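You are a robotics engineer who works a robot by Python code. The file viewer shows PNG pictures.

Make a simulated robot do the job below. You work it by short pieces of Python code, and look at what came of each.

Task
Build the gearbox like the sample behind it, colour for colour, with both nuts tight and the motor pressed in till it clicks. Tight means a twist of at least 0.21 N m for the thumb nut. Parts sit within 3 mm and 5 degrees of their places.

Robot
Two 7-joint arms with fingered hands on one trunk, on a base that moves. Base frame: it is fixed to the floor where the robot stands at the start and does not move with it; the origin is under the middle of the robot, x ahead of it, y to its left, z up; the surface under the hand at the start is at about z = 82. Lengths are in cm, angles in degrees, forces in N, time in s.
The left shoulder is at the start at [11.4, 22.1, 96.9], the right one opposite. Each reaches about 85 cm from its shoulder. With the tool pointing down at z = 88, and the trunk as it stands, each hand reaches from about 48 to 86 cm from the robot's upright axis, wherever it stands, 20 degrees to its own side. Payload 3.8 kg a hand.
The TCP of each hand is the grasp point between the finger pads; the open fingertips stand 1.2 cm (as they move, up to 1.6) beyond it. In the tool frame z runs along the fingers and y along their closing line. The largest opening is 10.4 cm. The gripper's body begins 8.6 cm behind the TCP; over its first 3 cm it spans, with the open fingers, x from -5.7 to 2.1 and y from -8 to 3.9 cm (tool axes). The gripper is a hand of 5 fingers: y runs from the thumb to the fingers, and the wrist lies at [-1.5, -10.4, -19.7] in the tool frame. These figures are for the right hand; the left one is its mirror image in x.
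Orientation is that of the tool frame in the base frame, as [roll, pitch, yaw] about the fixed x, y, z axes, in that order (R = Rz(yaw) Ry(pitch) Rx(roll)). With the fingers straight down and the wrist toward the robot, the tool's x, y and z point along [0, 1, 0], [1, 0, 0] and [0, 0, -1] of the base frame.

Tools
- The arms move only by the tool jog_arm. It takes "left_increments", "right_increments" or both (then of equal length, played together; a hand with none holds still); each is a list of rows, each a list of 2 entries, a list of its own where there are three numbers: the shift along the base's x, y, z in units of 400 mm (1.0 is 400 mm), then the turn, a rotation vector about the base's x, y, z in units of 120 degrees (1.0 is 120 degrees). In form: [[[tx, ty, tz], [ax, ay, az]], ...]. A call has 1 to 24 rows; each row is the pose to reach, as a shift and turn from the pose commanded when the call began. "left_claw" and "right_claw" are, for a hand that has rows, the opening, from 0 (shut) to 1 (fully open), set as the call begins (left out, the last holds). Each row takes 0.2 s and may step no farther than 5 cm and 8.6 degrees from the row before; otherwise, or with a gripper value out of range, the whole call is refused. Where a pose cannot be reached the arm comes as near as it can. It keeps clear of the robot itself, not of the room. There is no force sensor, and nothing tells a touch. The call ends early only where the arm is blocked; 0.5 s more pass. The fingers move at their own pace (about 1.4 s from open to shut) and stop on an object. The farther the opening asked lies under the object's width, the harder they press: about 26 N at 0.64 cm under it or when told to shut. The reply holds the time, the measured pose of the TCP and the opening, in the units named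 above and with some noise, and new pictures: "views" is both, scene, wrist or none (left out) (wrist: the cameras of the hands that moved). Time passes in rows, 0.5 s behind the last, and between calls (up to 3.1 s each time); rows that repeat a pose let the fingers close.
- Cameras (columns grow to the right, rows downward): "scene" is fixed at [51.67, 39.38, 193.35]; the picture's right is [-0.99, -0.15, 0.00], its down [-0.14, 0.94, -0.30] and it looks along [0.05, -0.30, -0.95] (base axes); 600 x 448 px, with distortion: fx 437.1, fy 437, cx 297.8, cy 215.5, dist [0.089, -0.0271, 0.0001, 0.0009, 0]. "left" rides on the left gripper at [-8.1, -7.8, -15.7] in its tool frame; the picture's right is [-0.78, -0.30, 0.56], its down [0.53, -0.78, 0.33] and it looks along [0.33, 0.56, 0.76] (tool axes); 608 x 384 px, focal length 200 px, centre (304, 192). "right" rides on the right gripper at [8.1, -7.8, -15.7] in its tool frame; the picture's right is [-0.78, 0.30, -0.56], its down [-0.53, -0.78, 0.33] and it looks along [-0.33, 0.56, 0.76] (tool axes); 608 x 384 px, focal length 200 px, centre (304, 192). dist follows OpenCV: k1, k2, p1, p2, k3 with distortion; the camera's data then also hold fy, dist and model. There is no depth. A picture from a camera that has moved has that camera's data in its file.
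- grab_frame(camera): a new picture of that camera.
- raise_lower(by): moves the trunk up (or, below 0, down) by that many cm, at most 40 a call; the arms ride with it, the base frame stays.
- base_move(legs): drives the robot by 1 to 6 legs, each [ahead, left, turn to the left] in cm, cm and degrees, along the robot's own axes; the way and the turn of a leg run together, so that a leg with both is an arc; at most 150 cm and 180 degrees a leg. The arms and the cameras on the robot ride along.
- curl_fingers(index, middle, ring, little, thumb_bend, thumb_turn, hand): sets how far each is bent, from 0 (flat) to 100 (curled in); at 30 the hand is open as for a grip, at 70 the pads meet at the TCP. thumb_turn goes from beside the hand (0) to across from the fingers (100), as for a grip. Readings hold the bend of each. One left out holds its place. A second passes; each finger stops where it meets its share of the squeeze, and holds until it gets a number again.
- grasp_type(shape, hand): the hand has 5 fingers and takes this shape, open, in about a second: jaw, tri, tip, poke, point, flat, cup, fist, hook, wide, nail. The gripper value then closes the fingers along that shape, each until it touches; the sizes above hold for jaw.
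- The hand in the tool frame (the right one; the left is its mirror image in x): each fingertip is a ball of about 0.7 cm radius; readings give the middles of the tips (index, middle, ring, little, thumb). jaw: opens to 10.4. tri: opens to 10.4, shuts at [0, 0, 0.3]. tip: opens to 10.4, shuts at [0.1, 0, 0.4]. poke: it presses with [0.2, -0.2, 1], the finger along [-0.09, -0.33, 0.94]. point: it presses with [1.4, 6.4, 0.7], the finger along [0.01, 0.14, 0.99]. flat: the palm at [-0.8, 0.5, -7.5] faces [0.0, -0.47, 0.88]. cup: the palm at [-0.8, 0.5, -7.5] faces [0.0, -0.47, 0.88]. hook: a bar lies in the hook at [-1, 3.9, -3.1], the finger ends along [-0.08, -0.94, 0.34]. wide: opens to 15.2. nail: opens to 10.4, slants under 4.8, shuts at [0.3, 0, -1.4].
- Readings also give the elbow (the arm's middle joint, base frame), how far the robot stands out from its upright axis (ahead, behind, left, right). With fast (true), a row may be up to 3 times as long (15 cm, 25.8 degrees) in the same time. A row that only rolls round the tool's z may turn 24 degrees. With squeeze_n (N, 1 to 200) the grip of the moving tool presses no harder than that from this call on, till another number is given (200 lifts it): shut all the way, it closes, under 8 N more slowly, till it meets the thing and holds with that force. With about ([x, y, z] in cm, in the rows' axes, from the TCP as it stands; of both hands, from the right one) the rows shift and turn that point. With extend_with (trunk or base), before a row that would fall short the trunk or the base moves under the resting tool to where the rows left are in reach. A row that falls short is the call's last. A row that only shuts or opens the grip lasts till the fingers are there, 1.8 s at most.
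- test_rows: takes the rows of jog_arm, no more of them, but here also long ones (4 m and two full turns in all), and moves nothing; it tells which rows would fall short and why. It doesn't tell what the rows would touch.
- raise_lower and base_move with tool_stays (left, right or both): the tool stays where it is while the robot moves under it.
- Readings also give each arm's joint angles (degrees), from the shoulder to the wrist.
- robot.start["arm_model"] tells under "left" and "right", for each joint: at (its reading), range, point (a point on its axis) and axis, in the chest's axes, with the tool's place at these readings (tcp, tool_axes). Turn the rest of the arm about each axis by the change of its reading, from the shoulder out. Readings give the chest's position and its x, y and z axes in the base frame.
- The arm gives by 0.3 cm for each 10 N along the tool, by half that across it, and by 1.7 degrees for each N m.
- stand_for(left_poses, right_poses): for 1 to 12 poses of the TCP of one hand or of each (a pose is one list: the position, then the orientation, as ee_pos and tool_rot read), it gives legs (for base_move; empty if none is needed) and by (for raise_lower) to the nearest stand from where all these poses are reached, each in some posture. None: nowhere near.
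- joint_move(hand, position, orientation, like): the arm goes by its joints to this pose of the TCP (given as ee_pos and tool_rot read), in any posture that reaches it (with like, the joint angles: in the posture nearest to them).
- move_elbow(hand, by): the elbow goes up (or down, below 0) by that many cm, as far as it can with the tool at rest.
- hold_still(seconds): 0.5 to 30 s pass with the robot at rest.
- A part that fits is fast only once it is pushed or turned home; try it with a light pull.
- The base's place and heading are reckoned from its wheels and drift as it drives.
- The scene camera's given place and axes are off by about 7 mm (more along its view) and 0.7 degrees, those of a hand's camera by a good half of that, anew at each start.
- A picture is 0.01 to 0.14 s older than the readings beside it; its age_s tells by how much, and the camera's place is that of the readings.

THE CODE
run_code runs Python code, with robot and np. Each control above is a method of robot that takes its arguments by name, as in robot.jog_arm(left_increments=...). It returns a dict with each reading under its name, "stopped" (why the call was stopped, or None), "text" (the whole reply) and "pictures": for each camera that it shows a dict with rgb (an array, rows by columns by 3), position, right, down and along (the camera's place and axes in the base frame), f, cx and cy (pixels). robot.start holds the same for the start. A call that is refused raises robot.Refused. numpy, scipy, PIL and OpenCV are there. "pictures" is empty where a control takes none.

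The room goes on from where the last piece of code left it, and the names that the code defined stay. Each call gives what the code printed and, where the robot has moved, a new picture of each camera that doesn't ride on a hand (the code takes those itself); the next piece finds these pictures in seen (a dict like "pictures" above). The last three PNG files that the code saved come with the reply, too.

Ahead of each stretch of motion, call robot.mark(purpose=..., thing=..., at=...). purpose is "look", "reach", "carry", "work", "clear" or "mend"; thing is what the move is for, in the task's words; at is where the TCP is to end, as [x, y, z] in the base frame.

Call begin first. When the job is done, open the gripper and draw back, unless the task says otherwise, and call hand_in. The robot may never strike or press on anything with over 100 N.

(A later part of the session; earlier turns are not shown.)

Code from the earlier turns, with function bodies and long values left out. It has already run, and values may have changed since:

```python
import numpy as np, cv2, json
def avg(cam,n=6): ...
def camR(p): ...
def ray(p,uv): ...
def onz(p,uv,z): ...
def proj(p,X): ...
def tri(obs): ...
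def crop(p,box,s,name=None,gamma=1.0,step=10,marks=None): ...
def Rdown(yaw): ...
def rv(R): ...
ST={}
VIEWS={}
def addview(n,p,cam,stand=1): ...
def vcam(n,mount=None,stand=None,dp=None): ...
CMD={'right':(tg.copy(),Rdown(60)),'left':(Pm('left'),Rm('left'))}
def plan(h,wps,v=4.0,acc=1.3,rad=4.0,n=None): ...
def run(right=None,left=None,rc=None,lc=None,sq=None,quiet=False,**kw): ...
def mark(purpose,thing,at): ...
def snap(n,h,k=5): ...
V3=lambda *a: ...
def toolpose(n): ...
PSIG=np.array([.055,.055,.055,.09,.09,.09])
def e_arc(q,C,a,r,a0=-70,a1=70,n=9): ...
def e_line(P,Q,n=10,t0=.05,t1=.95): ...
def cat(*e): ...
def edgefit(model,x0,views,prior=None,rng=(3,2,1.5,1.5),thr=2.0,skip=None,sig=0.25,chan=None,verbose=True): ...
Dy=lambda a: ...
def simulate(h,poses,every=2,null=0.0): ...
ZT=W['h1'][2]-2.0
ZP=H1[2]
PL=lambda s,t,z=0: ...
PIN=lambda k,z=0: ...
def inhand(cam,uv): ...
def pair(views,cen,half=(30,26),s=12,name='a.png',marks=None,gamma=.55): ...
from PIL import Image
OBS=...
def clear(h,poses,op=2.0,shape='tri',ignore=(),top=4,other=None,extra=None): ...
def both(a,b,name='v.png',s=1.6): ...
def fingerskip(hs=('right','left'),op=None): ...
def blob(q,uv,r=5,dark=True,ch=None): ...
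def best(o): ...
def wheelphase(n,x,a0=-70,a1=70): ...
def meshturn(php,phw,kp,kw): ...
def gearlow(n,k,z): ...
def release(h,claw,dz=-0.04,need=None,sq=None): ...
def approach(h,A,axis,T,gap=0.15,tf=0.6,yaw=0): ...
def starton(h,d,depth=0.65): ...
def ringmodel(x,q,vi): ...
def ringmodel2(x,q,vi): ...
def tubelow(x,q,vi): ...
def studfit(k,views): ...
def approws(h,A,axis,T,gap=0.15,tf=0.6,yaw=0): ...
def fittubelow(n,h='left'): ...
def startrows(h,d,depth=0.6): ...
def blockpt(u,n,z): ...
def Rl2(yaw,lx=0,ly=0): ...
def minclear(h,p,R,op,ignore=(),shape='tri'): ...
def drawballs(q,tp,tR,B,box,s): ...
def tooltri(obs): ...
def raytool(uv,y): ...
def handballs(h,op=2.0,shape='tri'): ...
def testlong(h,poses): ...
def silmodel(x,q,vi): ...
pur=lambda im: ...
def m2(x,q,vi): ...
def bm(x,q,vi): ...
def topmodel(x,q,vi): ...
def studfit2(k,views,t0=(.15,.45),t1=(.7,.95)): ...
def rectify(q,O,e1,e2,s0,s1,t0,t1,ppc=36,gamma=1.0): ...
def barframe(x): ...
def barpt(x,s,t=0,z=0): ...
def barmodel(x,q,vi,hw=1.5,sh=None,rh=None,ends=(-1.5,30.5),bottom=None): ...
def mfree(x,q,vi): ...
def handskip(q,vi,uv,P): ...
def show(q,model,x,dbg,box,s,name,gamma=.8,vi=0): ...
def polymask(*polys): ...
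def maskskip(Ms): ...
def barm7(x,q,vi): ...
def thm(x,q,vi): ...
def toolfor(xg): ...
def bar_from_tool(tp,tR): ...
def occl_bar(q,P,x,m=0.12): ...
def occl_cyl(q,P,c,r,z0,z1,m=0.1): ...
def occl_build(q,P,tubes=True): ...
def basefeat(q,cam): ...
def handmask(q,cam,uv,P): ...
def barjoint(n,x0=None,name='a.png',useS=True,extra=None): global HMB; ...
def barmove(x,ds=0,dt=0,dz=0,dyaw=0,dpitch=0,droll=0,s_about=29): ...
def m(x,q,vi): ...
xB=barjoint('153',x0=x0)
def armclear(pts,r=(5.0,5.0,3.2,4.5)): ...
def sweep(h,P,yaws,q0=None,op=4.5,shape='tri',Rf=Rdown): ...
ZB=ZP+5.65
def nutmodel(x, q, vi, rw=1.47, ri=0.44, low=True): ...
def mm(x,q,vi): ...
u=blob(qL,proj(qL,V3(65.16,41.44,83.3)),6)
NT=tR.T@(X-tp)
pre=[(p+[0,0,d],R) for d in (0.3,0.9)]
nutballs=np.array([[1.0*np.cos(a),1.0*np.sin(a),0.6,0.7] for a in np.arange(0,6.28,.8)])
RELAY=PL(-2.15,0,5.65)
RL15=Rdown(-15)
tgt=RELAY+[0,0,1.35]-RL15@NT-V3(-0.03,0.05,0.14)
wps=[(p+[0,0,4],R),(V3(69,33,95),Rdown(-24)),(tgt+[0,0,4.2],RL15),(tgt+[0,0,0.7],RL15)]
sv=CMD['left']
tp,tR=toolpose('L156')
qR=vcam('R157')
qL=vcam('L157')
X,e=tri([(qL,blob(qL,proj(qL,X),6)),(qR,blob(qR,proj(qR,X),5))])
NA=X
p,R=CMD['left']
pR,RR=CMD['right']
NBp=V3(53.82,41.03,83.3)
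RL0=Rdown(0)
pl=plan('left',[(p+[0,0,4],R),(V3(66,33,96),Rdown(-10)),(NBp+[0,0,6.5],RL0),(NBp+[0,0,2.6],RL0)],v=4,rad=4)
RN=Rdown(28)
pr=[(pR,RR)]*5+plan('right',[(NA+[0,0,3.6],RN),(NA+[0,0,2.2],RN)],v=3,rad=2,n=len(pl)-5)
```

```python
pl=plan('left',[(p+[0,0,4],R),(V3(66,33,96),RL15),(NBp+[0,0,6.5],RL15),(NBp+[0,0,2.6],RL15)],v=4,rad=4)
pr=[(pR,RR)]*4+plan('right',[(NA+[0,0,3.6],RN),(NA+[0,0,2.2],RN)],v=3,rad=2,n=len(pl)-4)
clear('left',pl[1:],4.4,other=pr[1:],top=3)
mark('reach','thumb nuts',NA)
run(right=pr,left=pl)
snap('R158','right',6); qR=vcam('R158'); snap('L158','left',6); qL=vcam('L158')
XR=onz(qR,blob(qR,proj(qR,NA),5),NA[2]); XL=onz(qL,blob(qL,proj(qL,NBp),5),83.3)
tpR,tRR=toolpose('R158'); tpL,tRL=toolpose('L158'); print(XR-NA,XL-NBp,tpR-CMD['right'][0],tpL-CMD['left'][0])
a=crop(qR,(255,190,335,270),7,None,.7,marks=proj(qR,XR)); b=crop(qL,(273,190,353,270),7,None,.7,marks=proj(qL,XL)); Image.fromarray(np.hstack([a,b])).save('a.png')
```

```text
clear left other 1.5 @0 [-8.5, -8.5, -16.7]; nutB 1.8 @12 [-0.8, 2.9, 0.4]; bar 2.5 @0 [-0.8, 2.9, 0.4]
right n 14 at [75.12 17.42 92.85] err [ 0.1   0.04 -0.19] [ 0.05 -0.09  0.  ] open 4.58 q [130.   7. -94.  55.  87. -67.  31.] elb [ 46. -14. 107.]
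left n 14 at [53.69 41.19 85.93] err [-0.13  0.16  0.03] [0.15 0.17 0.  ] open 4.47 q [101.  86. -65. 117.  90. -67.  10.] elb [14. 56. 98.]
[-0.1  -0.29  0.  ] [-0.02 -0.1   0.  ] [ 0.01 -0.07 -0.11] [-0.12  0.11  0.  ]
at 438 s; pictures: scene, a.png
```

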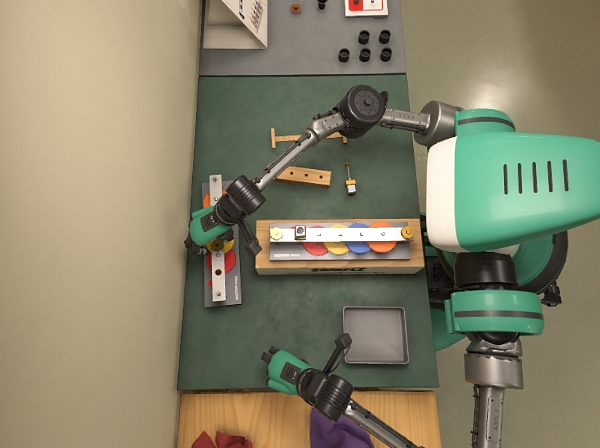

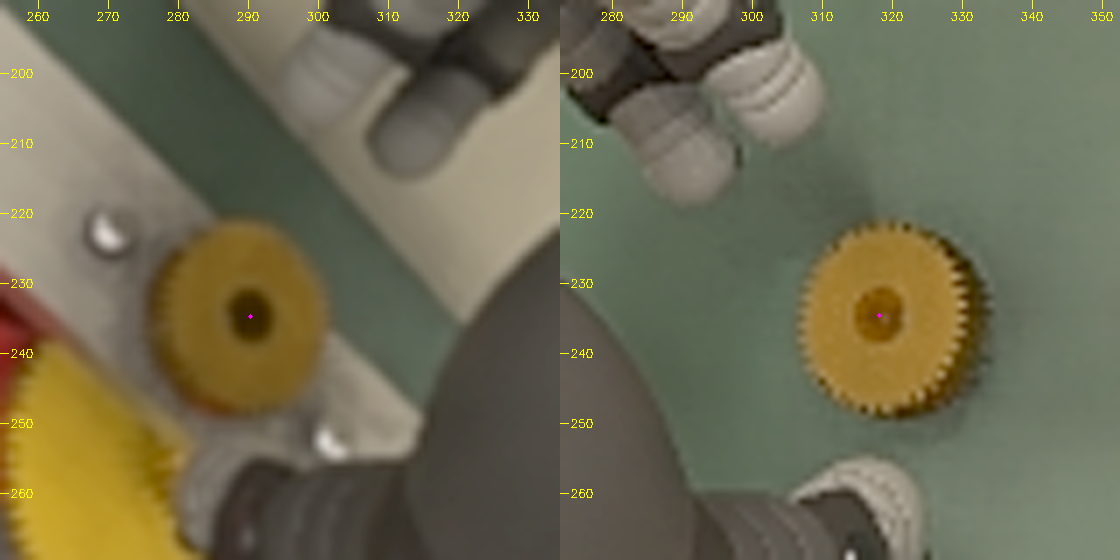

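```python
XBAR=xB.copy(); XBAR[4:6]=0; print(XBAR, XBAR[2]-ZP)
BTH=0.9
def buildfeat(q,cam,occs=()):
    P,T=basefeat(q,cam); ok=~occl_bar(q,P,XBAR); F=(P[ok],T[ok])
    c,Rb=barframe(XBAR); Pb=lambda s,t,z=0: barpt(XBAR,s,t,z); hw=1.52
    e=[e_line(Pb(-1.5,hw),Pb(30.5,hw),40),e_line(Pb(-1.5,-hw),Pb(30.5,-hw),40),e_line(Pb(-1.52,-hw),Pb(-1.52,hw),6),e_line(Pb(30.52,-hw),Pb(30.52,hw),6),e_arc(q,Pb(23.8,0),[0,0,1],.75,0,340,18)]
    P,T=cat(F,*e); hid=np.zeros(len(P),bool)
    for c_,r_,z0,z1 in list(occs)+[(PIN(k),.45,ZB,ZB+1.5) for k in ('sL','sR')]: hid|=occl_cyl(q,P,c_,r_,z0,z1)|((np.hypot(P[:,0]-c_[0],P[:,1]-c_[1])<r_+.1)&(P[:,2]>ZB-.1))
    return P[~hid],T[~hid]
def ownmask(cam,uv): return inhand(cam,uv)
def regbuild(n,occs=(),name=None,k=6):
    cam=n[0]
    if n not in VIEWS:
        if cam=='S': addview(n,avg('scene',8),'S')
        else: snap(n,'right' if cam=='R' else 'left',k)
    V=VIEWS[n]; V['dp']=np.zeros(6); q0=vcam(n); P0,T0=buildfeat(q0,cam,occs)
    uv=proj(q0,P0); hid=handmask(q0,cam,uv,P0)|(((P0-q0['position'])@q0['along'])<3)
    if cam!='S': hid|=inhand(cam,uv)
    def m(x,q,vi):
        q1=vcam(n,dp=x); M=camR(q0)@camR(q1).T; return (P0-q1['position'])@M.T+q0['position'],T0@M.T
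    x,sd,dbg=edgefit(m,np.zeros(6),[q0],prior=lambda x:x/PSIG/1.3,rng=(2.5,1.5,1.0,1.0),thr=1.2,skip=lambda q,vi,uv,P:hid,sig=.3,verbose=False)
    V['dp']=x; print(n,'dp',x,'n',len(dbg[0]))
    if name: show(q0,m,x,dbg,(0,0,608,384),2.2,name)
    return vcam(n)
qR=regbuild('R158',occs=[(NA,1.55,ZB,ZB+1.35)],name='v.png')
XR=onz(qR,blob(qR,proj(qR,NA),5),ZB+1.3); tpR,tRR=toolpose('R158'); print(XR-NA,tpR-CMD['right'][0])
```

```text
[ 75.68  14.47  89.56 103.77   0.     0.  ] 5.6473128992051755
R158 dp [-0.06 -0.2  -0.02 -0.06  0.04  0.09] n 124
[-0.06 -0.11  0.02] [ 0.04  0.11 -0.06]
at 438 s; pictures: v.png
```

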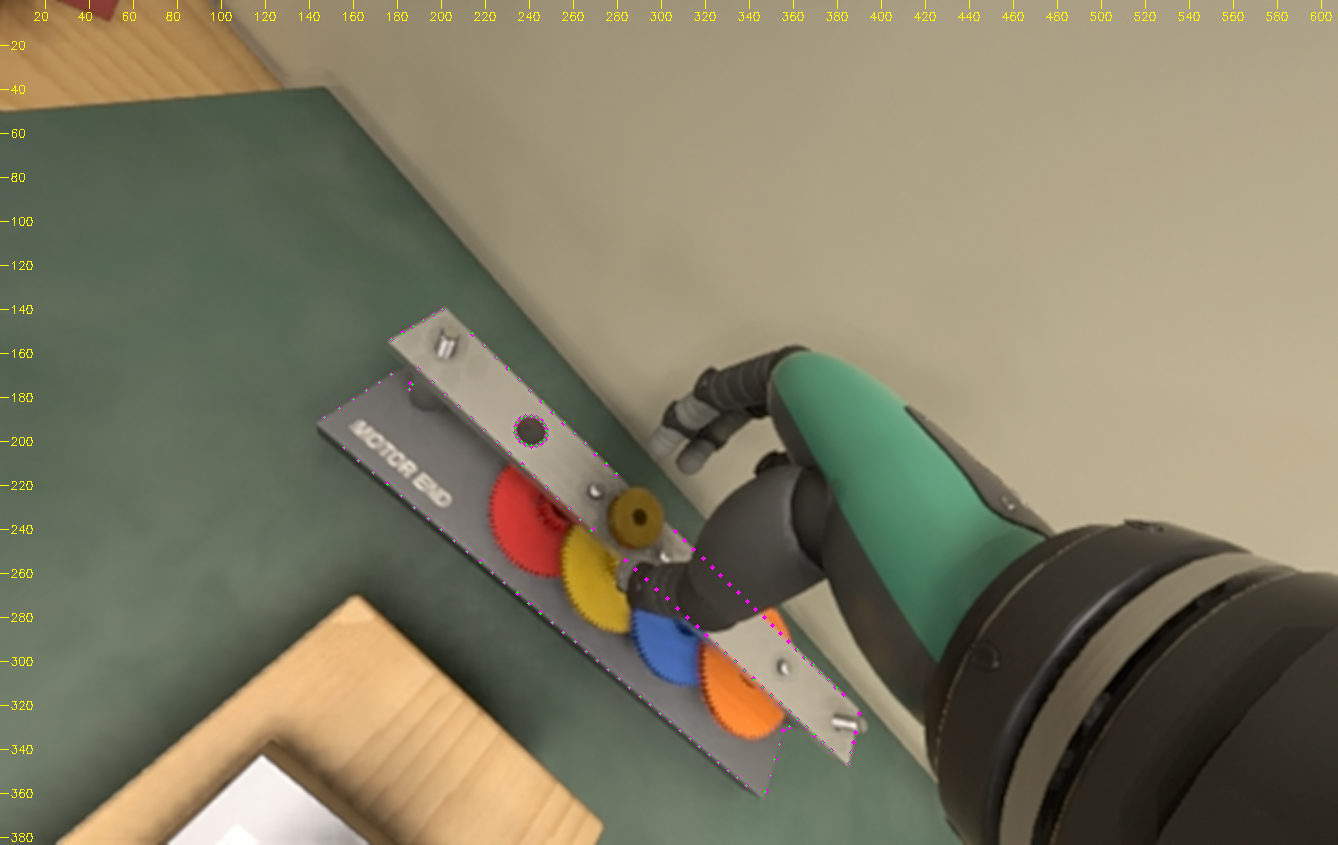

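```python
gR=V3(XR[0],XR[1],ZB+1.33)-RN@V3(0.02,0.03,0)-V3(0.0,0.1,0.05)
gL=V3(XL[0],XL[1],83.3)-RL15@V3(0,0.05,0)-V3(-0.08,0.05,0.1)
ds=(1.6,0.9,0.35,0.08,0)
run(right=[(gR+[0,0,d],RN) for d in ds],left=[(gL+[0,0,d*1.3],RL15) for d in ds])
run(right=[(gR,RN)]*4,left=[(gL,RL15)]*4,rc=0,lc=0,sq=12)
print(ST['right_fingertips'],ST['left_fingertips'])
```

```text
right n 5 at [74.92 17.13 90.77] err [-0.03 -0.01 -0.07] [ 0.05 -0.09  0.  ] open 4.58 q [128.   9. -94.  59.  86. -65.  34.] elb [ 47. -15. 106.]
left n 5 at [53.75 41.   83.15] err [-0.08  0.1  -0.05] [0.05 0.19 0.  ] open 4.47 q [ 98.  87. -67. 118.  88. -63.  10.] elb [13. 56. 98.]
right n 4 at [74.91 17.15 90.76] err [-0.04  0.01 -0.08] [ 0.05 -0.09  0.  ] open 1.96 q [128.   9. -94.  59.  86. -65.  34.] elb [ 47. -15. 106.]
left n 4 at [53.75 40.99 83.15] err [-0.08  0.09 -0.05] [0.05 0.19 0.  ] open 2.05 q [ 98.  87. -67. 118.  88. -63.  10.] elb [13. 56. 98.]
[[0.86, 1.53, 0.35], [-0.9, 1.61, 0.29], [-2.44, -0.74, -6.21], [-3.64, -0.76, -6.65], [0.05, -1.92, 0.24]] [[-0.91, 1.71, 0.35], [0.86, 1.51, 0.42], [2.5, -0.71, -6.16], [3.58, -0.68, -6.73], [0.03, -1.91, 0.26]]
at 441 s; pictures: scene
```

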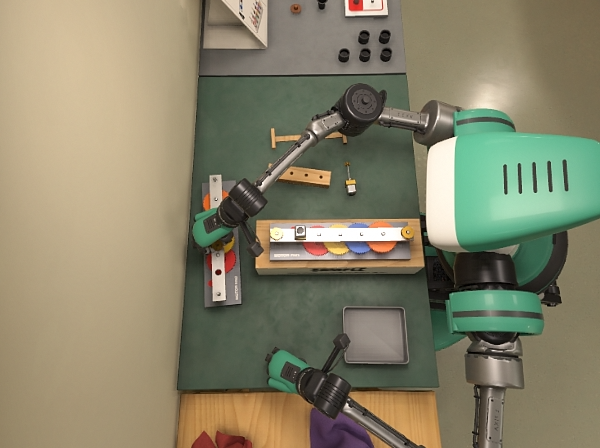

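```python
qR=regbuild('R159',occs=[(NA,1.55,ZB,ZB+1.35)]); snap('L159','left',6); qL=vcam('L159')
NTs={}
for h,q,X0,zt in (('right',qR,XR,ZB+1.3),('left',qL,XL,ZT+1.3)):
    tp,tR=toolpose(h[0].upper()+'159'); u=blob(q,proj(q,tp),6); X=onz(q,u,zt); NTs[h]=tR.T@(X-tp); print(h,u,X-X0,NTs[h],tp-CMD[h][0])
a=crop(qR,(270,195,340,265),8,None,.7); b=crop(qL,(268,195,338,265),8,None,.7); Image.fromarray(np.hstack([a,b])).save('a.png')
STUD={'right':PIN('sR',7.13),'left':PIN('sL',7.13)}
YS={'right':66,'left':52}
paths={}
for h in ('right','left'):
    p,R=CMD[h]; Rg=Rdown(YS[h]); hv=STUD[h]+[0,0,1.3+0.9]-Rg@NTs[h]-V3(-0.03,0.08,0.05)
    pre=[(p+[0,0,d],R) for d in (0.3,0.9)]
    if h=='right': wps=[(p+[0,0,3.6],R),(hv+[0,0,1.6],Rg),(hv,Rg)]
    else: wps=[(p+[0,0,5],R),(V3(63,35,95),Rdown(18)),(hv+[0,0,1.8],Rg),(hv,Rg)]
    sv=CMD[h]; CMD[h]=pre[-1]; paths[h]=pre+plan(h,wps,v=3.8,acc=1.1,rad=4,n=16); CMD[h]=sv
    print(h,[round(float(np.degrees(np.linalg.norm(rv(b[1]@a[1].T)))),1) for a,b in zip(paths[h],paths[h][1:])])
clear('right',paths['right'][2:],2.1,top=5,extra=nutballs,other=paths['left'][2:]); clear('left',paths['left'][2:],2.1,ignore=('nutB',),top=6,extra=nutballs)
simulate('right',paths['right'],every=6); simulate('left',paths['left'],every=6)
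```

```text
R159 dp [ 0.09 -0.05  0.02 -0.06  0.12  0.  ] n 112
right [301.56 229.29] [-0.04 -0.11  0.  ] [-0.11 -0.03  0.03] [-0.05  0.14  0.05]
left [304.13 230.91] [-0.08 -0.13 -0.09] [-0.13  0.05 -0.05] [-0.12  0.05 -0.04]
right [0.0, 0.0, 0.0, 0.8, 2.6, 3.6, 3.6, 3.6, 3.6, 3.6, 3.6, 3.6, 3.6, 3.5, 1.7, 0.2, 0.0]
left [0.0, 0.0, 0.1, 1.6, 5.1, 6.2, 6.2, 6.2, 6.2, 6.2, 6.2, 6.2, 6.2, 6.0, 4.1, 0.8, 0.0]
  clear right sR 1.0 @15 [-0.7, 0.7, 0.6]; h1 1.1 @0 [1.0, 0.0, 0.6]; h2 1.1 @0 [-1.0, -0.1, 0.6]; bar 1.2 @0 [1.0, 0.0, 0.6]; wall 1.5 @14 [-4.7, 2.6, -8.9]
  clear left sL 0.9 @15 [-0.7, 0.7, 0.6]; table 1.4 @0 [1.0, 0.0, 0.6]; bar 2.3 @15 [1.0, 0.0, 0.6]; tubeS 3.2 @15 [-0.7, 0.7, 0.6]; wall 5.6 @14 [-1.0, 3.9, -3.3]; block 7.5 @15 [-0.0, -2.8, -1.8]
0 [74.95 17.14 91.14] q [128.   9. -94.  58.  86. -66.  33.] err 0.0 m 32 elb [ 47. -15. 106.] wr [ 66.  11. 111.] cam [ 64.  21. 107.]
6 [75.73 14.01 94.51] q [129.  12. -90.  57.  91. -68.  19.] err 0.0 m 35 elb [ 47. -17. 106.] wr [ 68.   7. 114.] cam [ 65.  16. 110.]
12 [78.15  4.38 94.72] q [124.  21. -82.  50. 103. -73. -20.] err 0.0 m 42 elb [ 47. -22. 104.] wr [ 74.  -5. 114.] cam [ 67.   2. 110.]
17 [79.15  0.39 93.21] q [122.  22. -79.  42. 108. -78. -37.] err 0.0 m 37 elb [ 47. -22. 103.] wr [ 76. -10. 113.] cam [ 69.  -3. 109.]
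0 [53.83 40.9  83.5 ] q [ 98.  87. -67. 118.  88. -63.  10.] err 0.0 m 26 elb [13. 56. 98.] wr [ 44.  45. 103.] cam [44. 35. 99.]
6 [57.41 38.59 90.86] q [107.  73. -62. 113.  80. -80.  29.] err 0.0 m 31 elb [20. 55. 98.] wr [ 47.  40. 111.] cam [ 49.  31. 107.]
12 [67.56 31.75 94.97] q [ 118.   39.  -70.   89.   58. -103.   67.] err 0.0 m 12 elb [ 35.  46. 101.] wr [ 58.  27. 115.] cam [ 66.  21. 111.]
17 [72.12 28.5  93.14] q [ 119.   23.  -75.   70.   52. -107.   80.] err 0.0 m 8 elb [ 39.  39. 102.] wr [ 65.  21. 113.] cam [ 74.  17. 109.]
at 441 s; pictures: a.png
```

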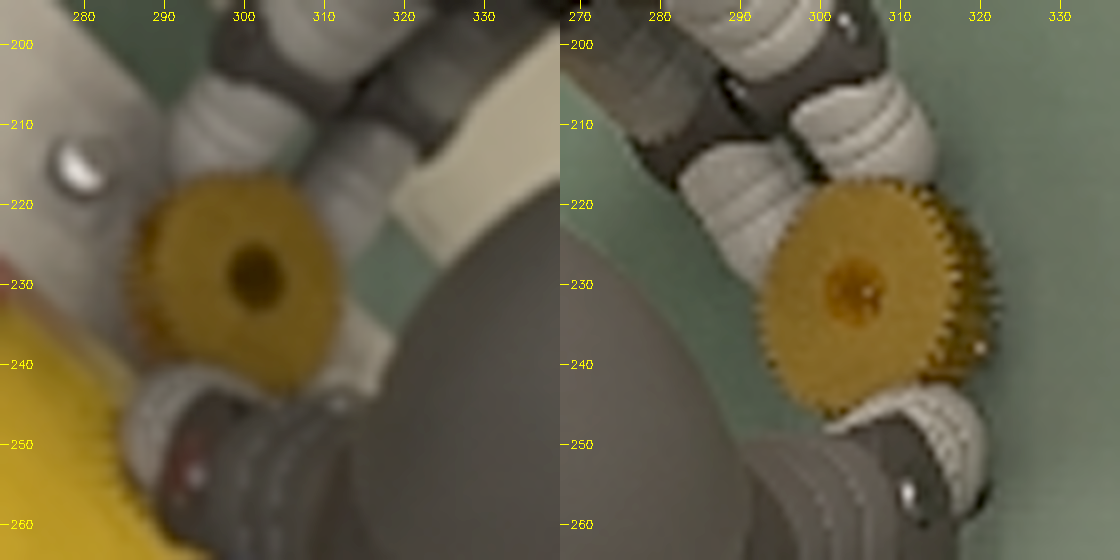

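```python
YS['left']=44
h='left'; p,R=CMD[h]; Rg=Rdown(YS[h]); hv=STUD[h]+[0,0,1.3+0.9]-Rg@NTs[h]-V3(-0.03,0.08,0.05)
pre=[(p+[0,0,d],R) for d in (0.3,0.9)]; wps=[(p+[0,0,5],R),(V3(63,35,95),Rdown(14)),(hv+[0,0,1.8],Rg),(hv,Rg)]
sv=CMD[h]; CMD[h]=pre[-1]; paths[h]=pre+plan(h,wps,v=3.8,acc=1.1,rad=4,n=16); CMD[h]=sv
mark('carry','thumb nuts',STUD['right']+[0,0,1.3])
run(right=paths['right'],left=paths['left'])
OBS.pop('nutB',None)
def nutocc(): return [(CMD[h][0],1.6,CMD[h][0][2]-1.3,CMD[h][0][2]) for h in ('right','left')]
qR=regbuild('R160',occs=nutocc()); qL=regbuild('L160',occs=nutocc())
both(qR,qL,s=1.8)
```

```text
right n 18 at [79.19  0.49 93.3 ] err [0.04 0.1  0.09] [-0.04 -0.09  0.1 ] open 1.85 q [123.  22. -80.  43. 108. -78. -36.] elb [ 47. -22. 103.]
left n 18 at [71.89 28.63 93.22] err [-0.24  0.11  0.08] [ 0.07 -0.07  0.1 ] open 1.96 q [ 122.   27.  -79.   74.   57. -101.   75.] elb [ 38.  41. 103.]
R160 dp [-0.01  0.1  -0.06 -0.03  0.05 -0.01] n 145
L160 dp [-0.18  0.08 -0.07  0.04  0.11  0.06] n 117
at 445 s; pictures: scene, v.png
```

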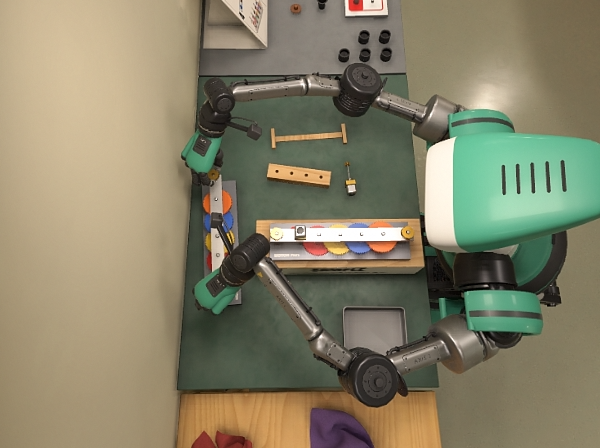

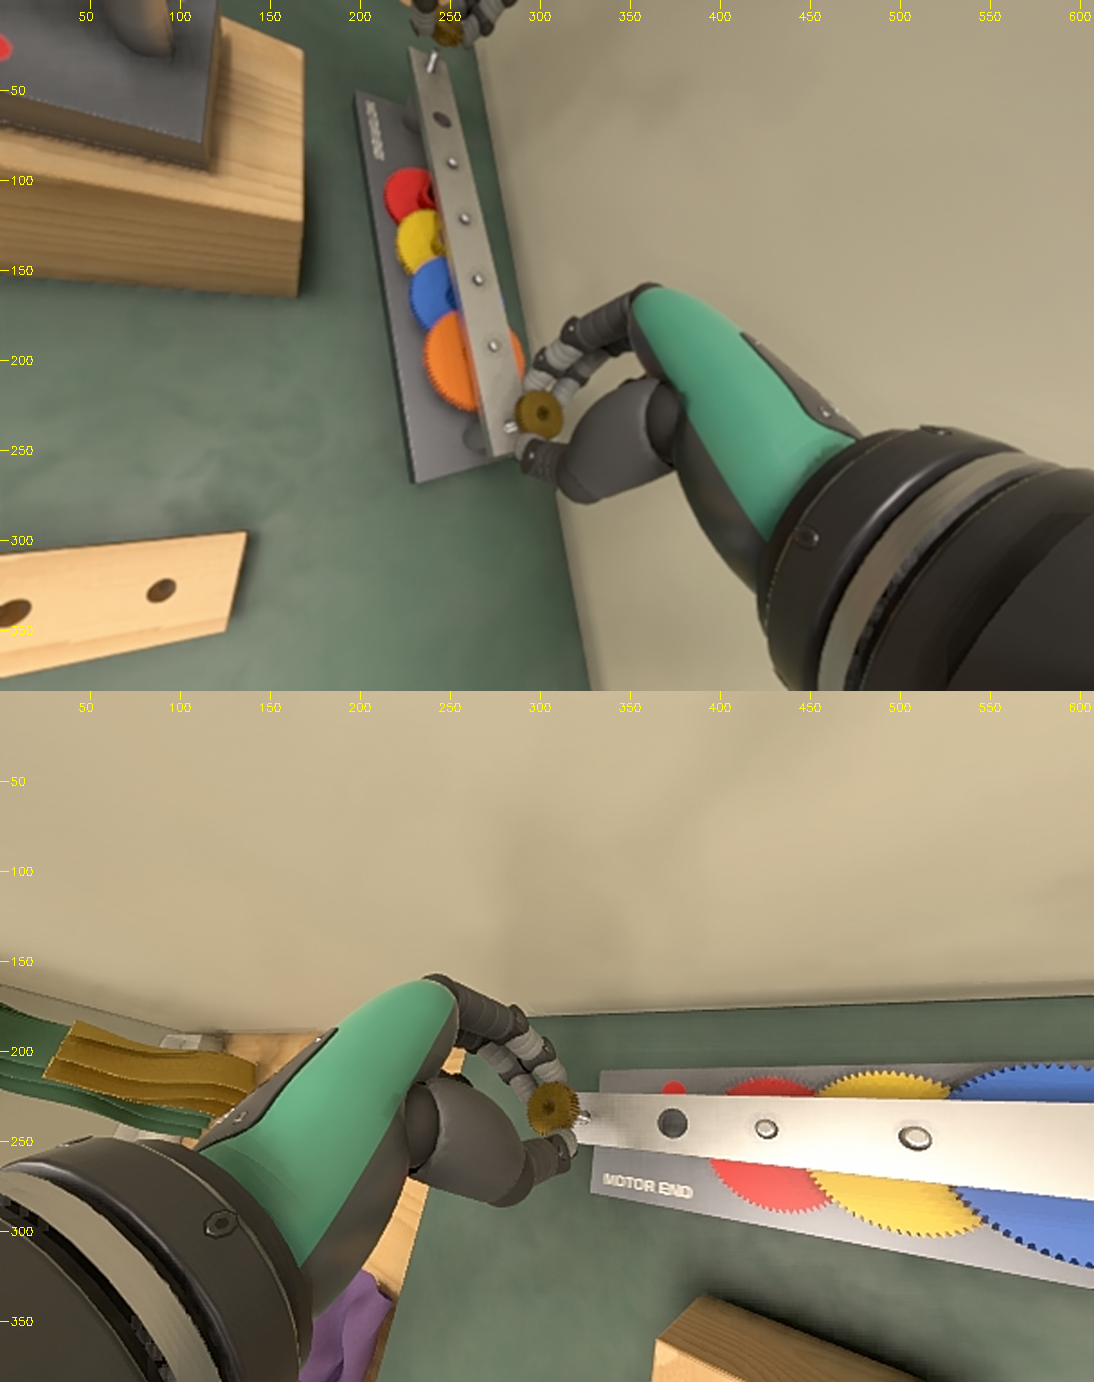

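```python
NTZ={'right':0.03,'left':0.0}
def nutin(n,h):
    q=vcam(h[0].upper()+n); tp,tR=toolpose(h[0].upper()+n)
    u=blob(q,proj(q,tp+tR@NTs[h]),6); o,d=ray(q,u); t=((tp+tR[:,2]*NTZ[h]-o)@tR[:,2])/(d@tR[:,2]); X=o+t*d
    print(h,'u',np.round(u,2),'top-stud',X-STUD[h],'in tool',tR.T@(X-tp),'tool-CMD',tp-CMD[h][0],np.degrees(rv(tR@CMD[h][1].T)))
    return X
XN={h:nutin('160',h) for h in ('right','left')}
a=crop(qR,(265,200,325,260),8,None,.7,marks=proj(qR,np.array([XN['right'],STUD['right'],STUD['right']-[0,0,1.48]])))
b=crop(qL,(283,200,343,260),8,None,.7,marks=proj(qL,np.array([XN['left'],STUD['left'],STUD['left']-[0,0,1.48]])))
c=crop(qR,(225,2,273,50),10,None,.7,marks=proj(qR,np.array([XN['left'],XN['left']-[0,0,1.3],STUD['left'],STUD['left']-[0,0,1.48]])))
Image.fromarray(np.hstack([a,b,c])).save('a.png')
```

```text
right u [301.36 229.23] top-stud [-0.1   0.02  2.22] in tool [-0.09 -0.04  0.03] tool-CMD [-0.11  0.1   0.08] [ 0.01 -0.16  0.03]
left u [304.33 231.1 ] top-stud [-0.14  0.04  2.36] in tool [-0.12  0.05  0.  ] tool-CMD [-0.16  0.11  0.27] [-0.14  0.04  0.01]
at 445 s; pictures: a.png
```

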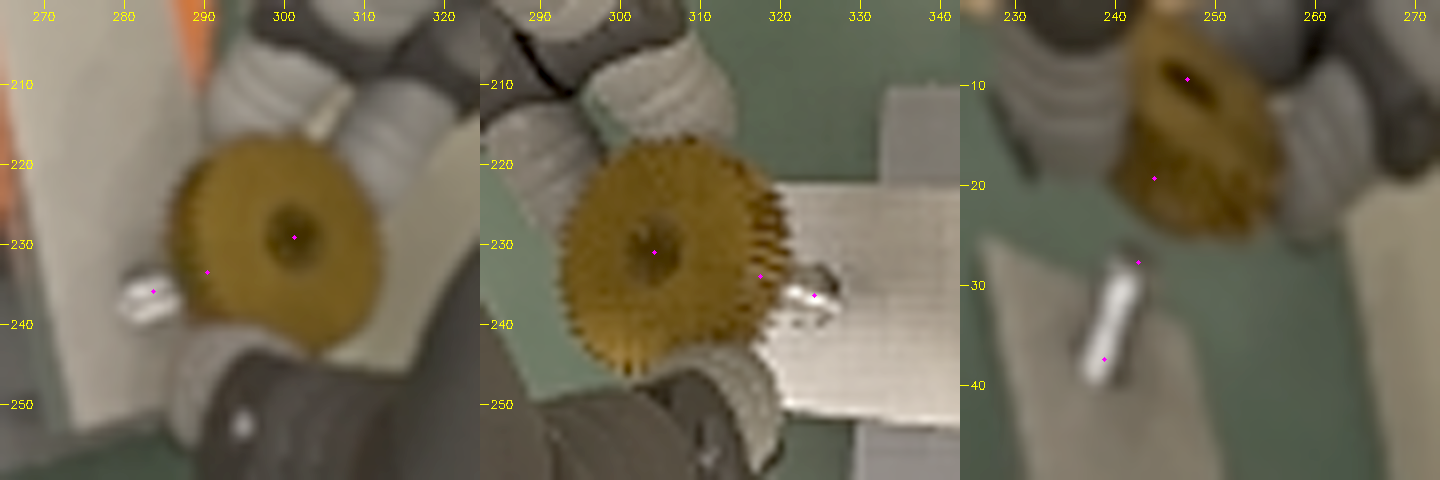

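```python
rows={h:approws(h,XN[h],[0,0,1],STUD[h]+[0,0,1.3],gap=0.22,tf=0) for h in XN}
run(**rows)
qR=regbuild('R161',occs=nutocc()); qL=regbuild('L161',occs=nutocc())
XN={h:nutin('161',h) for h in ('right','left')}
def nutpics(n):
    qR,qL=vcam('R'+n),vcam('L'+n)
    a=crop(qR,(265,200,325,260),8,None,.7,marks=proj(qR,np.array([XN['right'],STUD['right'],STUD['right']-[0,0,1.48]])))
    b=crop(qL,(283,200,343,260),8,None,.7,marks=proj(qL,np.array([XN['left'],STUD['left'],STUD['left']-[0,0,1.48]])))
    ims=[a,b]; c=proj(qR,STUD['left']+[0,0,.5]).astype(int)
    if 0<c[0]<608 and 0<c[1]<384:
        c=np.clip(c,24,[584,360]); ims.append(crop(qR,(c[0]-24,c[1]-24,c[0]+24,c[1]+24),10,None,.7,marks=proj(qR,np.array([XN['left'],XN['left']-[0,0,1.3],STUD['left'],STUD['left']-[0,0,1.48]]))))
    Image.fromarray(np.hstack(ims)).save('a.png')
nutpics('161')
```

```text
right move [ 0.1  -0.02 -0.7 ]
left move [ 0.14 -0.04 -0.84]
right n 4 at [79.11  0.43 92.46] err [-0.13  0.06 -0.05] [-0.04 -0.09 -0.  ] open 1.85 q [122.  23. -80.  43. 108. -77. -36.] elb [ 47. -23. 103.]
left n 4 at [72.33 28.61 92.38] err [0.07 0.13 0.09] [ 0.07 -0.21  0.1 ] open 1.96 q [ 121.   27.  -79.   74.   57. -100.   76.] elb [ 38.  41. 102.]
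R161 dp [ 0.01  0.01 -0.03  0.04  0.09  0.19] n 145
L161 dp [-0.14 -0.03 -0.2   0.03  0.11  0.05] n 114
right u [301.35 229.39] top-stud [0.   0.   1.46] in tool [-0.1  -0.05  0.03] tool-CMD [-0.1   0.11  0.02] [ 0.05 -0.22 -0.05]
left u [304.31 231.3 ] top-stud [ 0.14 -0.01  1.53] in tool [-0.11  0.03  0.  ] tool-CMD [-0.    0.1   0.28] [-0.1  -0.1  -0.04]
at 446 s; pictures: scene, a.png
```

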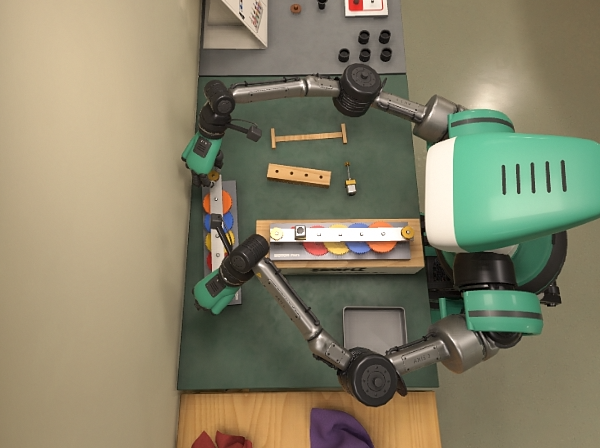

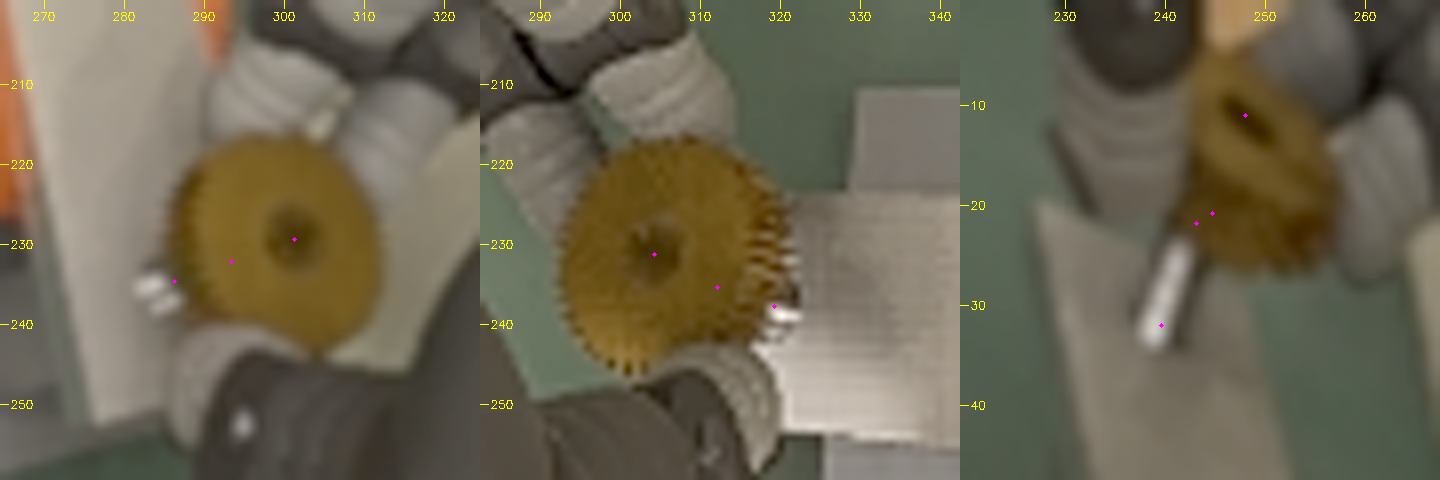

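```python
pl_,Rl_=CMD['left']
run(right=startrows('right',[0,0],depth=0.5),left=[(pl_+[-0.08,0.01,-d],Rl_) for d in (0.02,0.06,0.1,0.12)])
qR=regbuild('R162',occs=nutocc()); qL=regbuild('L162',occs=nutocc())
XN={h:nutin('162',h) for h in ('right','left')}; nutpics('162')
```

```text
right n 4 at [79.2   0.47 91.93] err [-0.04  0.1  -0.08] [-0.04 -0.09 -0.  ] open 1.85 q [121.  23. -80.  44. 108. -76. -36.] elb [ 47. -23. 103.]
left n 4 at [72.14 28.51 92.26] err [-0.04  0.02  0.09] [ 0.07 -0.07  0.1 ] open 2.01 q [ 121.   27.  -79.   75.   57. -101.   76.] elb [ 38.  41. 102.]
R162 dp [-0.04 -0.05  0.1  -0.01  0.2   0.16] n 143
L162 dp [-0.13 -0.14 -0.1   0.05  0.09  0.08] n 111
right u [301.55 229.16] top-stud [ 0.05 -0.    0.97] in tool [-0.11 -0.02  0.03] tool-CMD [-0.08  0.08  0.03] [ 0.07 -0.21 -0.03]
left u [304.39 231.34] top-stud [ 0.04 -0.03  1.41] in tool [-0.12  0.02 -0.  ] tool-CMD [-0.02  0.09  0.28] [-0.08  0.01 -0.03]
at 448 s; pictures: scene, a.png
```

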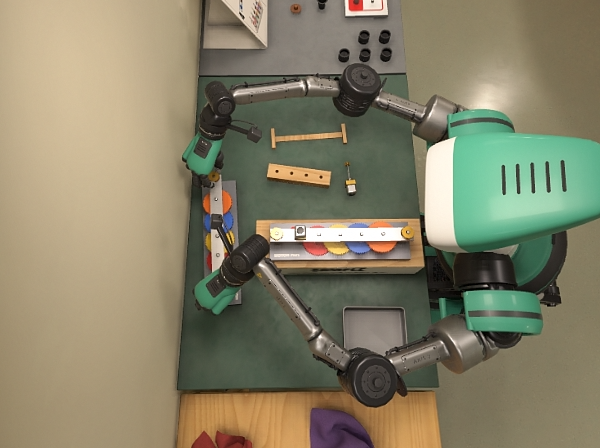

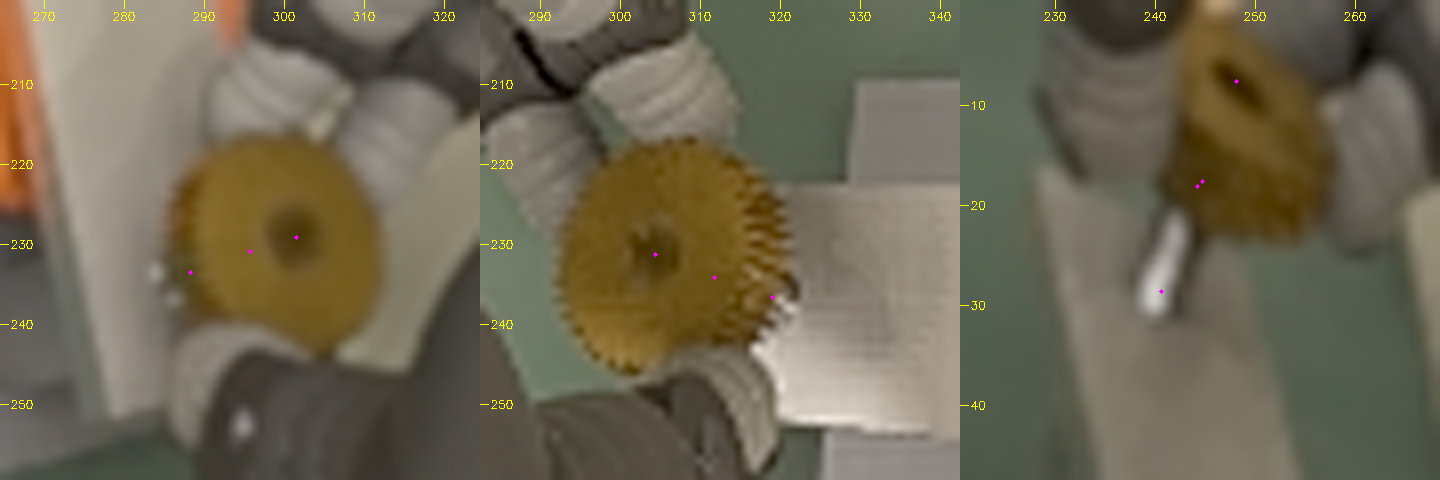

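```python
run(right=startrows('right',[-0.01,0],depth=0.42),left=startrows('left',[-0.02,0.02],depth=0.6))
qR=regbuild('R163',occs=nutocc()); qL=regbuild('L163',occs=nutocc())
XN={h:nutin('163',h) for h in ('right','left')}; nutpics('163')
```

```text
right n 4 at [79.2   0.34 91.57] err [-0.03 -0.03 -0.02] [-0.04 -0.09  0.1 ] open 1.86 q [121.  23. -79.  44. 108. -76. -36.] elb [ 48. -22. 103.]
left n 4 at [72.01 28.72 91.73] err [-0.15  0.21  0.16] [ 0.07 -0.21  0.1 ] open 2.05 q [ 120.   28.  -79.   76.   56. -100.   76.] elb [ 38.  41. 102.]
R163 dp [-0.12 -0.12  0.06 -0.01  0.05  0.05] n 142
L163 dp [-0.03  0.15 -0.2   0.02  0.11  0.09] n 111
right u [302.29 229.22] top-stud [ 0.15 -0.04  0.58] in tool [-0.19  0.02  0.03] tool-CMD [-0.05  0.05  0.06] [ 0.09 -0.17  0.01]
left u [303.87 231.54] top-stud [-0.06  0.09  0.85] in tool [-0.06  0.03  0.  ] tool-CMD [-0.07  0.14  0.31] [-0.09 -0.04 -0.03]
at 449 s; pictures: scene, a.png
```

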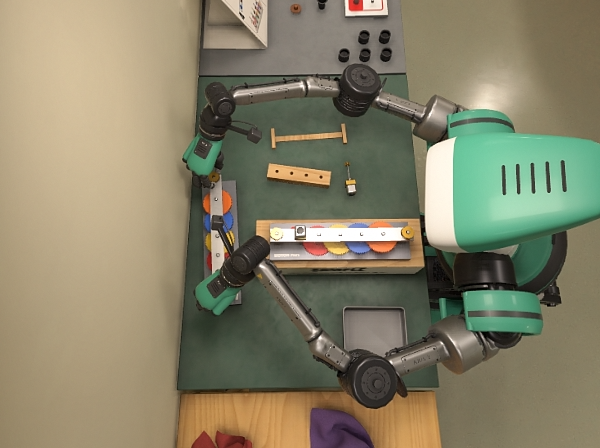

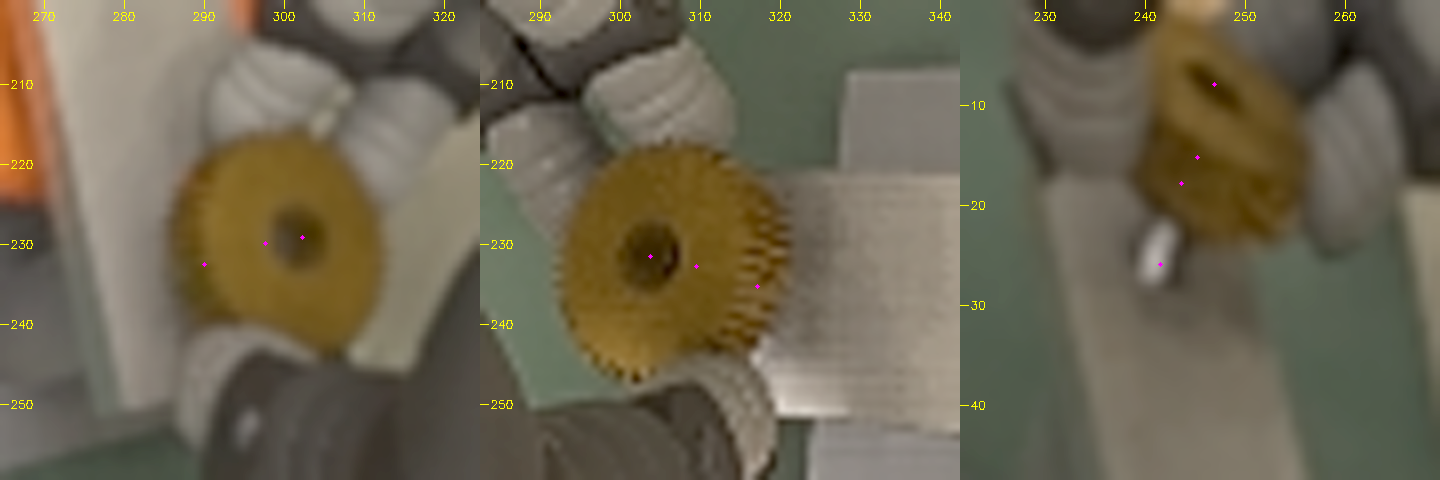

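```python
pr_,Rr_=CMD['right']; pl_,Rl_=CMD['left']
run(right=[(pr_+[-0.02,0,-d],Rr_) for d in (0.12,0.25)],left=[(pl_+[0.02,-0.03,-d],Rl_) for d in (0.25,0.48)])
qR=regbuild('R164',occs=nutocc()); qL=regbuild('L164',occs=nutocc())
XN={h:nutin('164',h) for h in ('right','left')}; nutpics('164')
```

```text
right n 2 at [79.19  0.39 91.3 ] err [-0.02  0.02 -0.04] [-0.04 -0.09 -0.  ] open 1.65 q [121.  24. -79.  45. 108. -76. -36.] elb [ 47. -23. 102.]
left n 2 at [72.21 28.63 91.28] err [0.03 0.15 0.19] [ 0.07 -0.21  0.1 ] open 2.06 q [ 120.   28.  -79.   76.   56. -100.   76.] elb [ 38.  41. 102.]
R164 dp [-0.09  0.01  0.07  0.07  0.12  0.1 ] n 141
L164 dp [-0.1   0.01 -0.14  0.03  0.03  0.05] n 108
right u [303.2  228.15] top-stud [0.24 0.05 0.3 ] in tool [-0.25  0.17  0.03] tool-CMD [-0.05  0.02  0.02] [ 0.08 -0.2  -0.09]
left u [303.29 232.16] top-stud [-0.01  0.11  0.4 ] in tool [0.02 0.01 0.  ] tool-CMD [0.04 0.15 0.34] [-0.06 -0.05 -0.02]
at 450 s; pictures: scene, a.png
```

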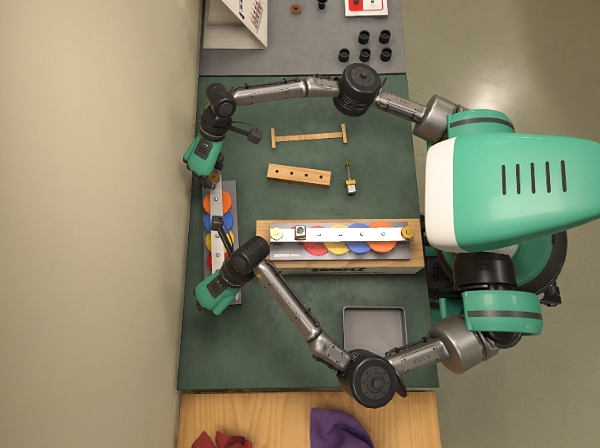

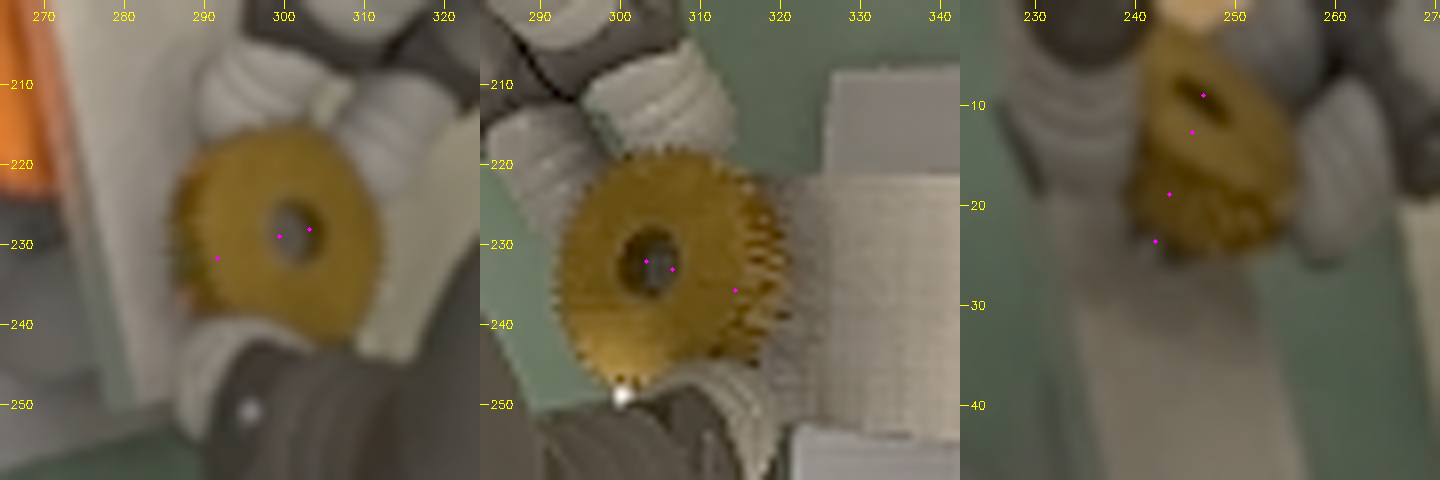

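```python
def nutring(n,h,show_=False):
    q=vcam(h[0].upper()+n); tp,tR=toolpose(h[0].upper()+n)
    def m(x,q,vi): return cat(e_arc(q,V3(*x[:3]),[0,0,1],x[3],0,350,36),e_arc(q,V3(*x[:3]),[0,0,1],.43,120,240,6))
    X0=tp+tR@NTs[h]; X0[:2]=STUD[h][:2]
    def sk(q,vi,uv,P): return fingerskip((h,))(q,vi,uv,P)
    x,sd,dbg=edgefit(m,np.r_[X0,1.42],[q],prior=lambda x:np.r_[(x[:2]-STUD[h][:2])/.03,(x[3]-1.42)/.05],thr=1,rng=(2,1.2,1),skip=sk,verbose=False)
    print(h,'nut top-stud',x[:3]-STUD[h],'r %.2f'%x[3],'gap to bar %.2f'%(x[2]-1.3-ZB),'in tool',tR.T@(x[:3]-tp),'tool-CMD',tp-CMD[h][0],'n',len(dbg[0]))
    c=proj(q,x[:3]).astype(int)
    return x[:3],show(q,m,x,dbg,(c[0]-28,c[1]-28,c[0]+28,c[1]+28),9,None,.7)
def nutcheck(n):
    global qR,qL
    qR=regbuild('R'+n,occs=nutocc()); qL=regbuild('L'+n,occs=nutocc())
    o={h:nutring(n,h) for h in ('right','left')}
    Image.fromarray(np.hstack([o[h][1] for h in o])).save('a.png'); return {h:o[h][0] for h in o}
XN=nutcheck('164')
pr_,Rr_=CMD['right']; pl_,Rl_=CMD['left']
run(right=[(pr_+[0,0,-d],Rr_) for d in (0.12,0.25)],left=[(pl_+[0,-0.02,-d],Rl_) for d in (0.17,0.33)])
XN=nutcheck('165')
```

```text
R164 dp [-0.09  0.01  0.07  0.07  0.12  0.1 ] n 141
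L164 dp [-0.1   0.01 -0.14  0.03  0.03  0.05] n 108
right nut top-stud [ 0.   -0.    0.35] r 1.36 gap to bar 0.53 in tool [-0.05  0.02 -0.02] tool-CMD [-0.05  0.02  0.02] n 28
left nut top-stud [-0.01 -0.    0.45] r 1.40 gap to bar 0.63 in tool [-0.07 -0.07 -0.05] tool-CMD [0.04 0.15 0.34] n 35
right n 2 at [79.17  0.41 91.27] err [-0.04  0.04  0.18] [ 0.1  -0.26 -0.1 ] open 1.65 q [120.  24. -79.  45. 108. -76. -36.] elb [ 47. -23. 102.]
left n 2 at [72.12 28.68 91.24] err [-0.06  0.22  0.48] [-0.07 -0.21  0.2 ] open 2.08 q [ 120.   28.  -79.   76.   56. -100.   77.] elb [ 38.  41. 102.]
R165 dp [-0.09  0.01  0.08  0.08  0.14  0.1 ] n 143
L165 dp [-0.06  0.03 -0.13  0.01  0.09  0.07] n 108
right nut top-stud [0.   0.01 0.34] r 1.36 gap to bar 0.52 in tool [-0.06  0.01 -0.05] tool-CMD [-0.07  0.05  0.24] n 31
left nut top-stud [-0.01 -0.    0.47] r 1.40 gap to bar 0.65 in tool [-0.1  -0.03 -0.15] tool-CMD [-0.02  0.17  0.6 ] n 36
at 450 s; pictures: scene, a.png
```

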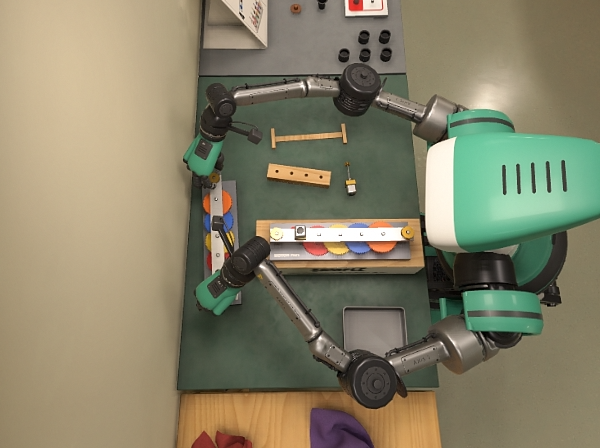

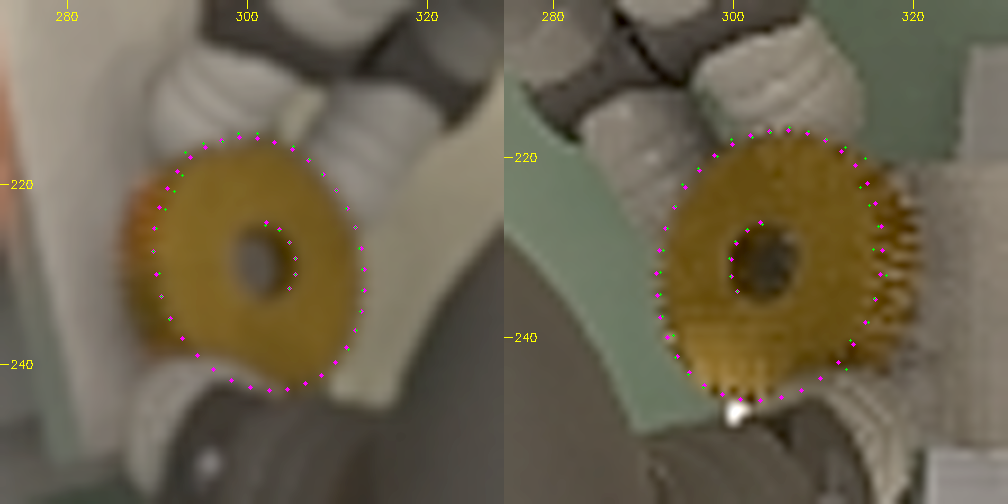

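```python
def ease(n):
    t=np.arange(1,n+1)/n; return t*t*(3-2*t)*0.7+t*0.3
def turnrows(h,y0,y1,n=7,dz=0.0,p=None):
    p=CMD[h][0] if p is None else p
    return [(p+[0,0,dz*f],Rdown(y0+(y1-y0)*f)) for f in ease(n)]
YE={'right':-38,'left':-68}
rr=turnrows('right',YS['right'],YE['right'],8,0.03); rl=turnrows('left',YS['left'],YE['left'],8,0.05)
print(np.diff(np.r_[0,ease(8)])*112)
clear('right',rr,2,ignore=('sR','bar'),other=rl,top=4); clear('left',rl,2,ignore=('sL','bar','tubeS'),top=4)
mark('work','thumb nuts',CMD['right'][0])
t0=ST['time_s']; run(right=rr,left=rl); print(ST['time_s']-t0)
XN=nutcheck('166')
```

```text
[ 7.57 13.08 16.76 18.59 18.59 16.76 13.08  7.57]
  clear right wall 1.5 @0 [-4.7, 2.6, -8.9]; h4 2.5 @0 [0.8, 2.1, -0.1]; h3 6.7 @0 [0.9, 3.2, -1.8]; table 8.1 @0 [0.8, 1.7, 0.4]
  clear left wall 3.6 @5 [4.7, 2.6, -8.9]; h1 5.4 @6 [-0.9, 3.2, -1.8]; sbar 5.9 @2 [-8.5, -8.5, -16.7]; block 6.6 @0 [-0.0, -3.1, -3.1]
right n 8 at [79.17  0.26 91.28] err [-0.04 -0.11  0.16] [ 0.17 -0.26 -0.1 ] open 1.68 q [ 132.   12. -104.   55.   75.  -92.   85.] elb [ 46. -17. 107.]
left n 8 at [72.09 28.6  91.03] err [-0.09  0.14  0.22] [-0.11 -0.26  0.2 ] open 2.18 q [114.  26. -62.  44. 101. -91. -54.] elb [ 38.  40. 100.]
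2.1000000000000227
R166 dp [-0.03 -0.18 -0.07 -0.16  0.01  0.08] n 68
L166 dp [-0.04  0.01 -0.01 -0.01 -0.01  0.16] n 106
right nut top-stud [-0.02 -0.    0.3 ] r 1.34 gap to bar 0.48 in tool [-0.07  0.01 -0.02] tool-CMD [0.02 0.08 0.2 ] n 31
left nut top-stud [-0.   -0.02  0.32] r 1.37 gap to bar 0.50 in tool [-0.04  0.04 -0.16] tool-CMD [0.06 0.11 0.39] n 34
at 452 s; pictures: scene, a.png
```

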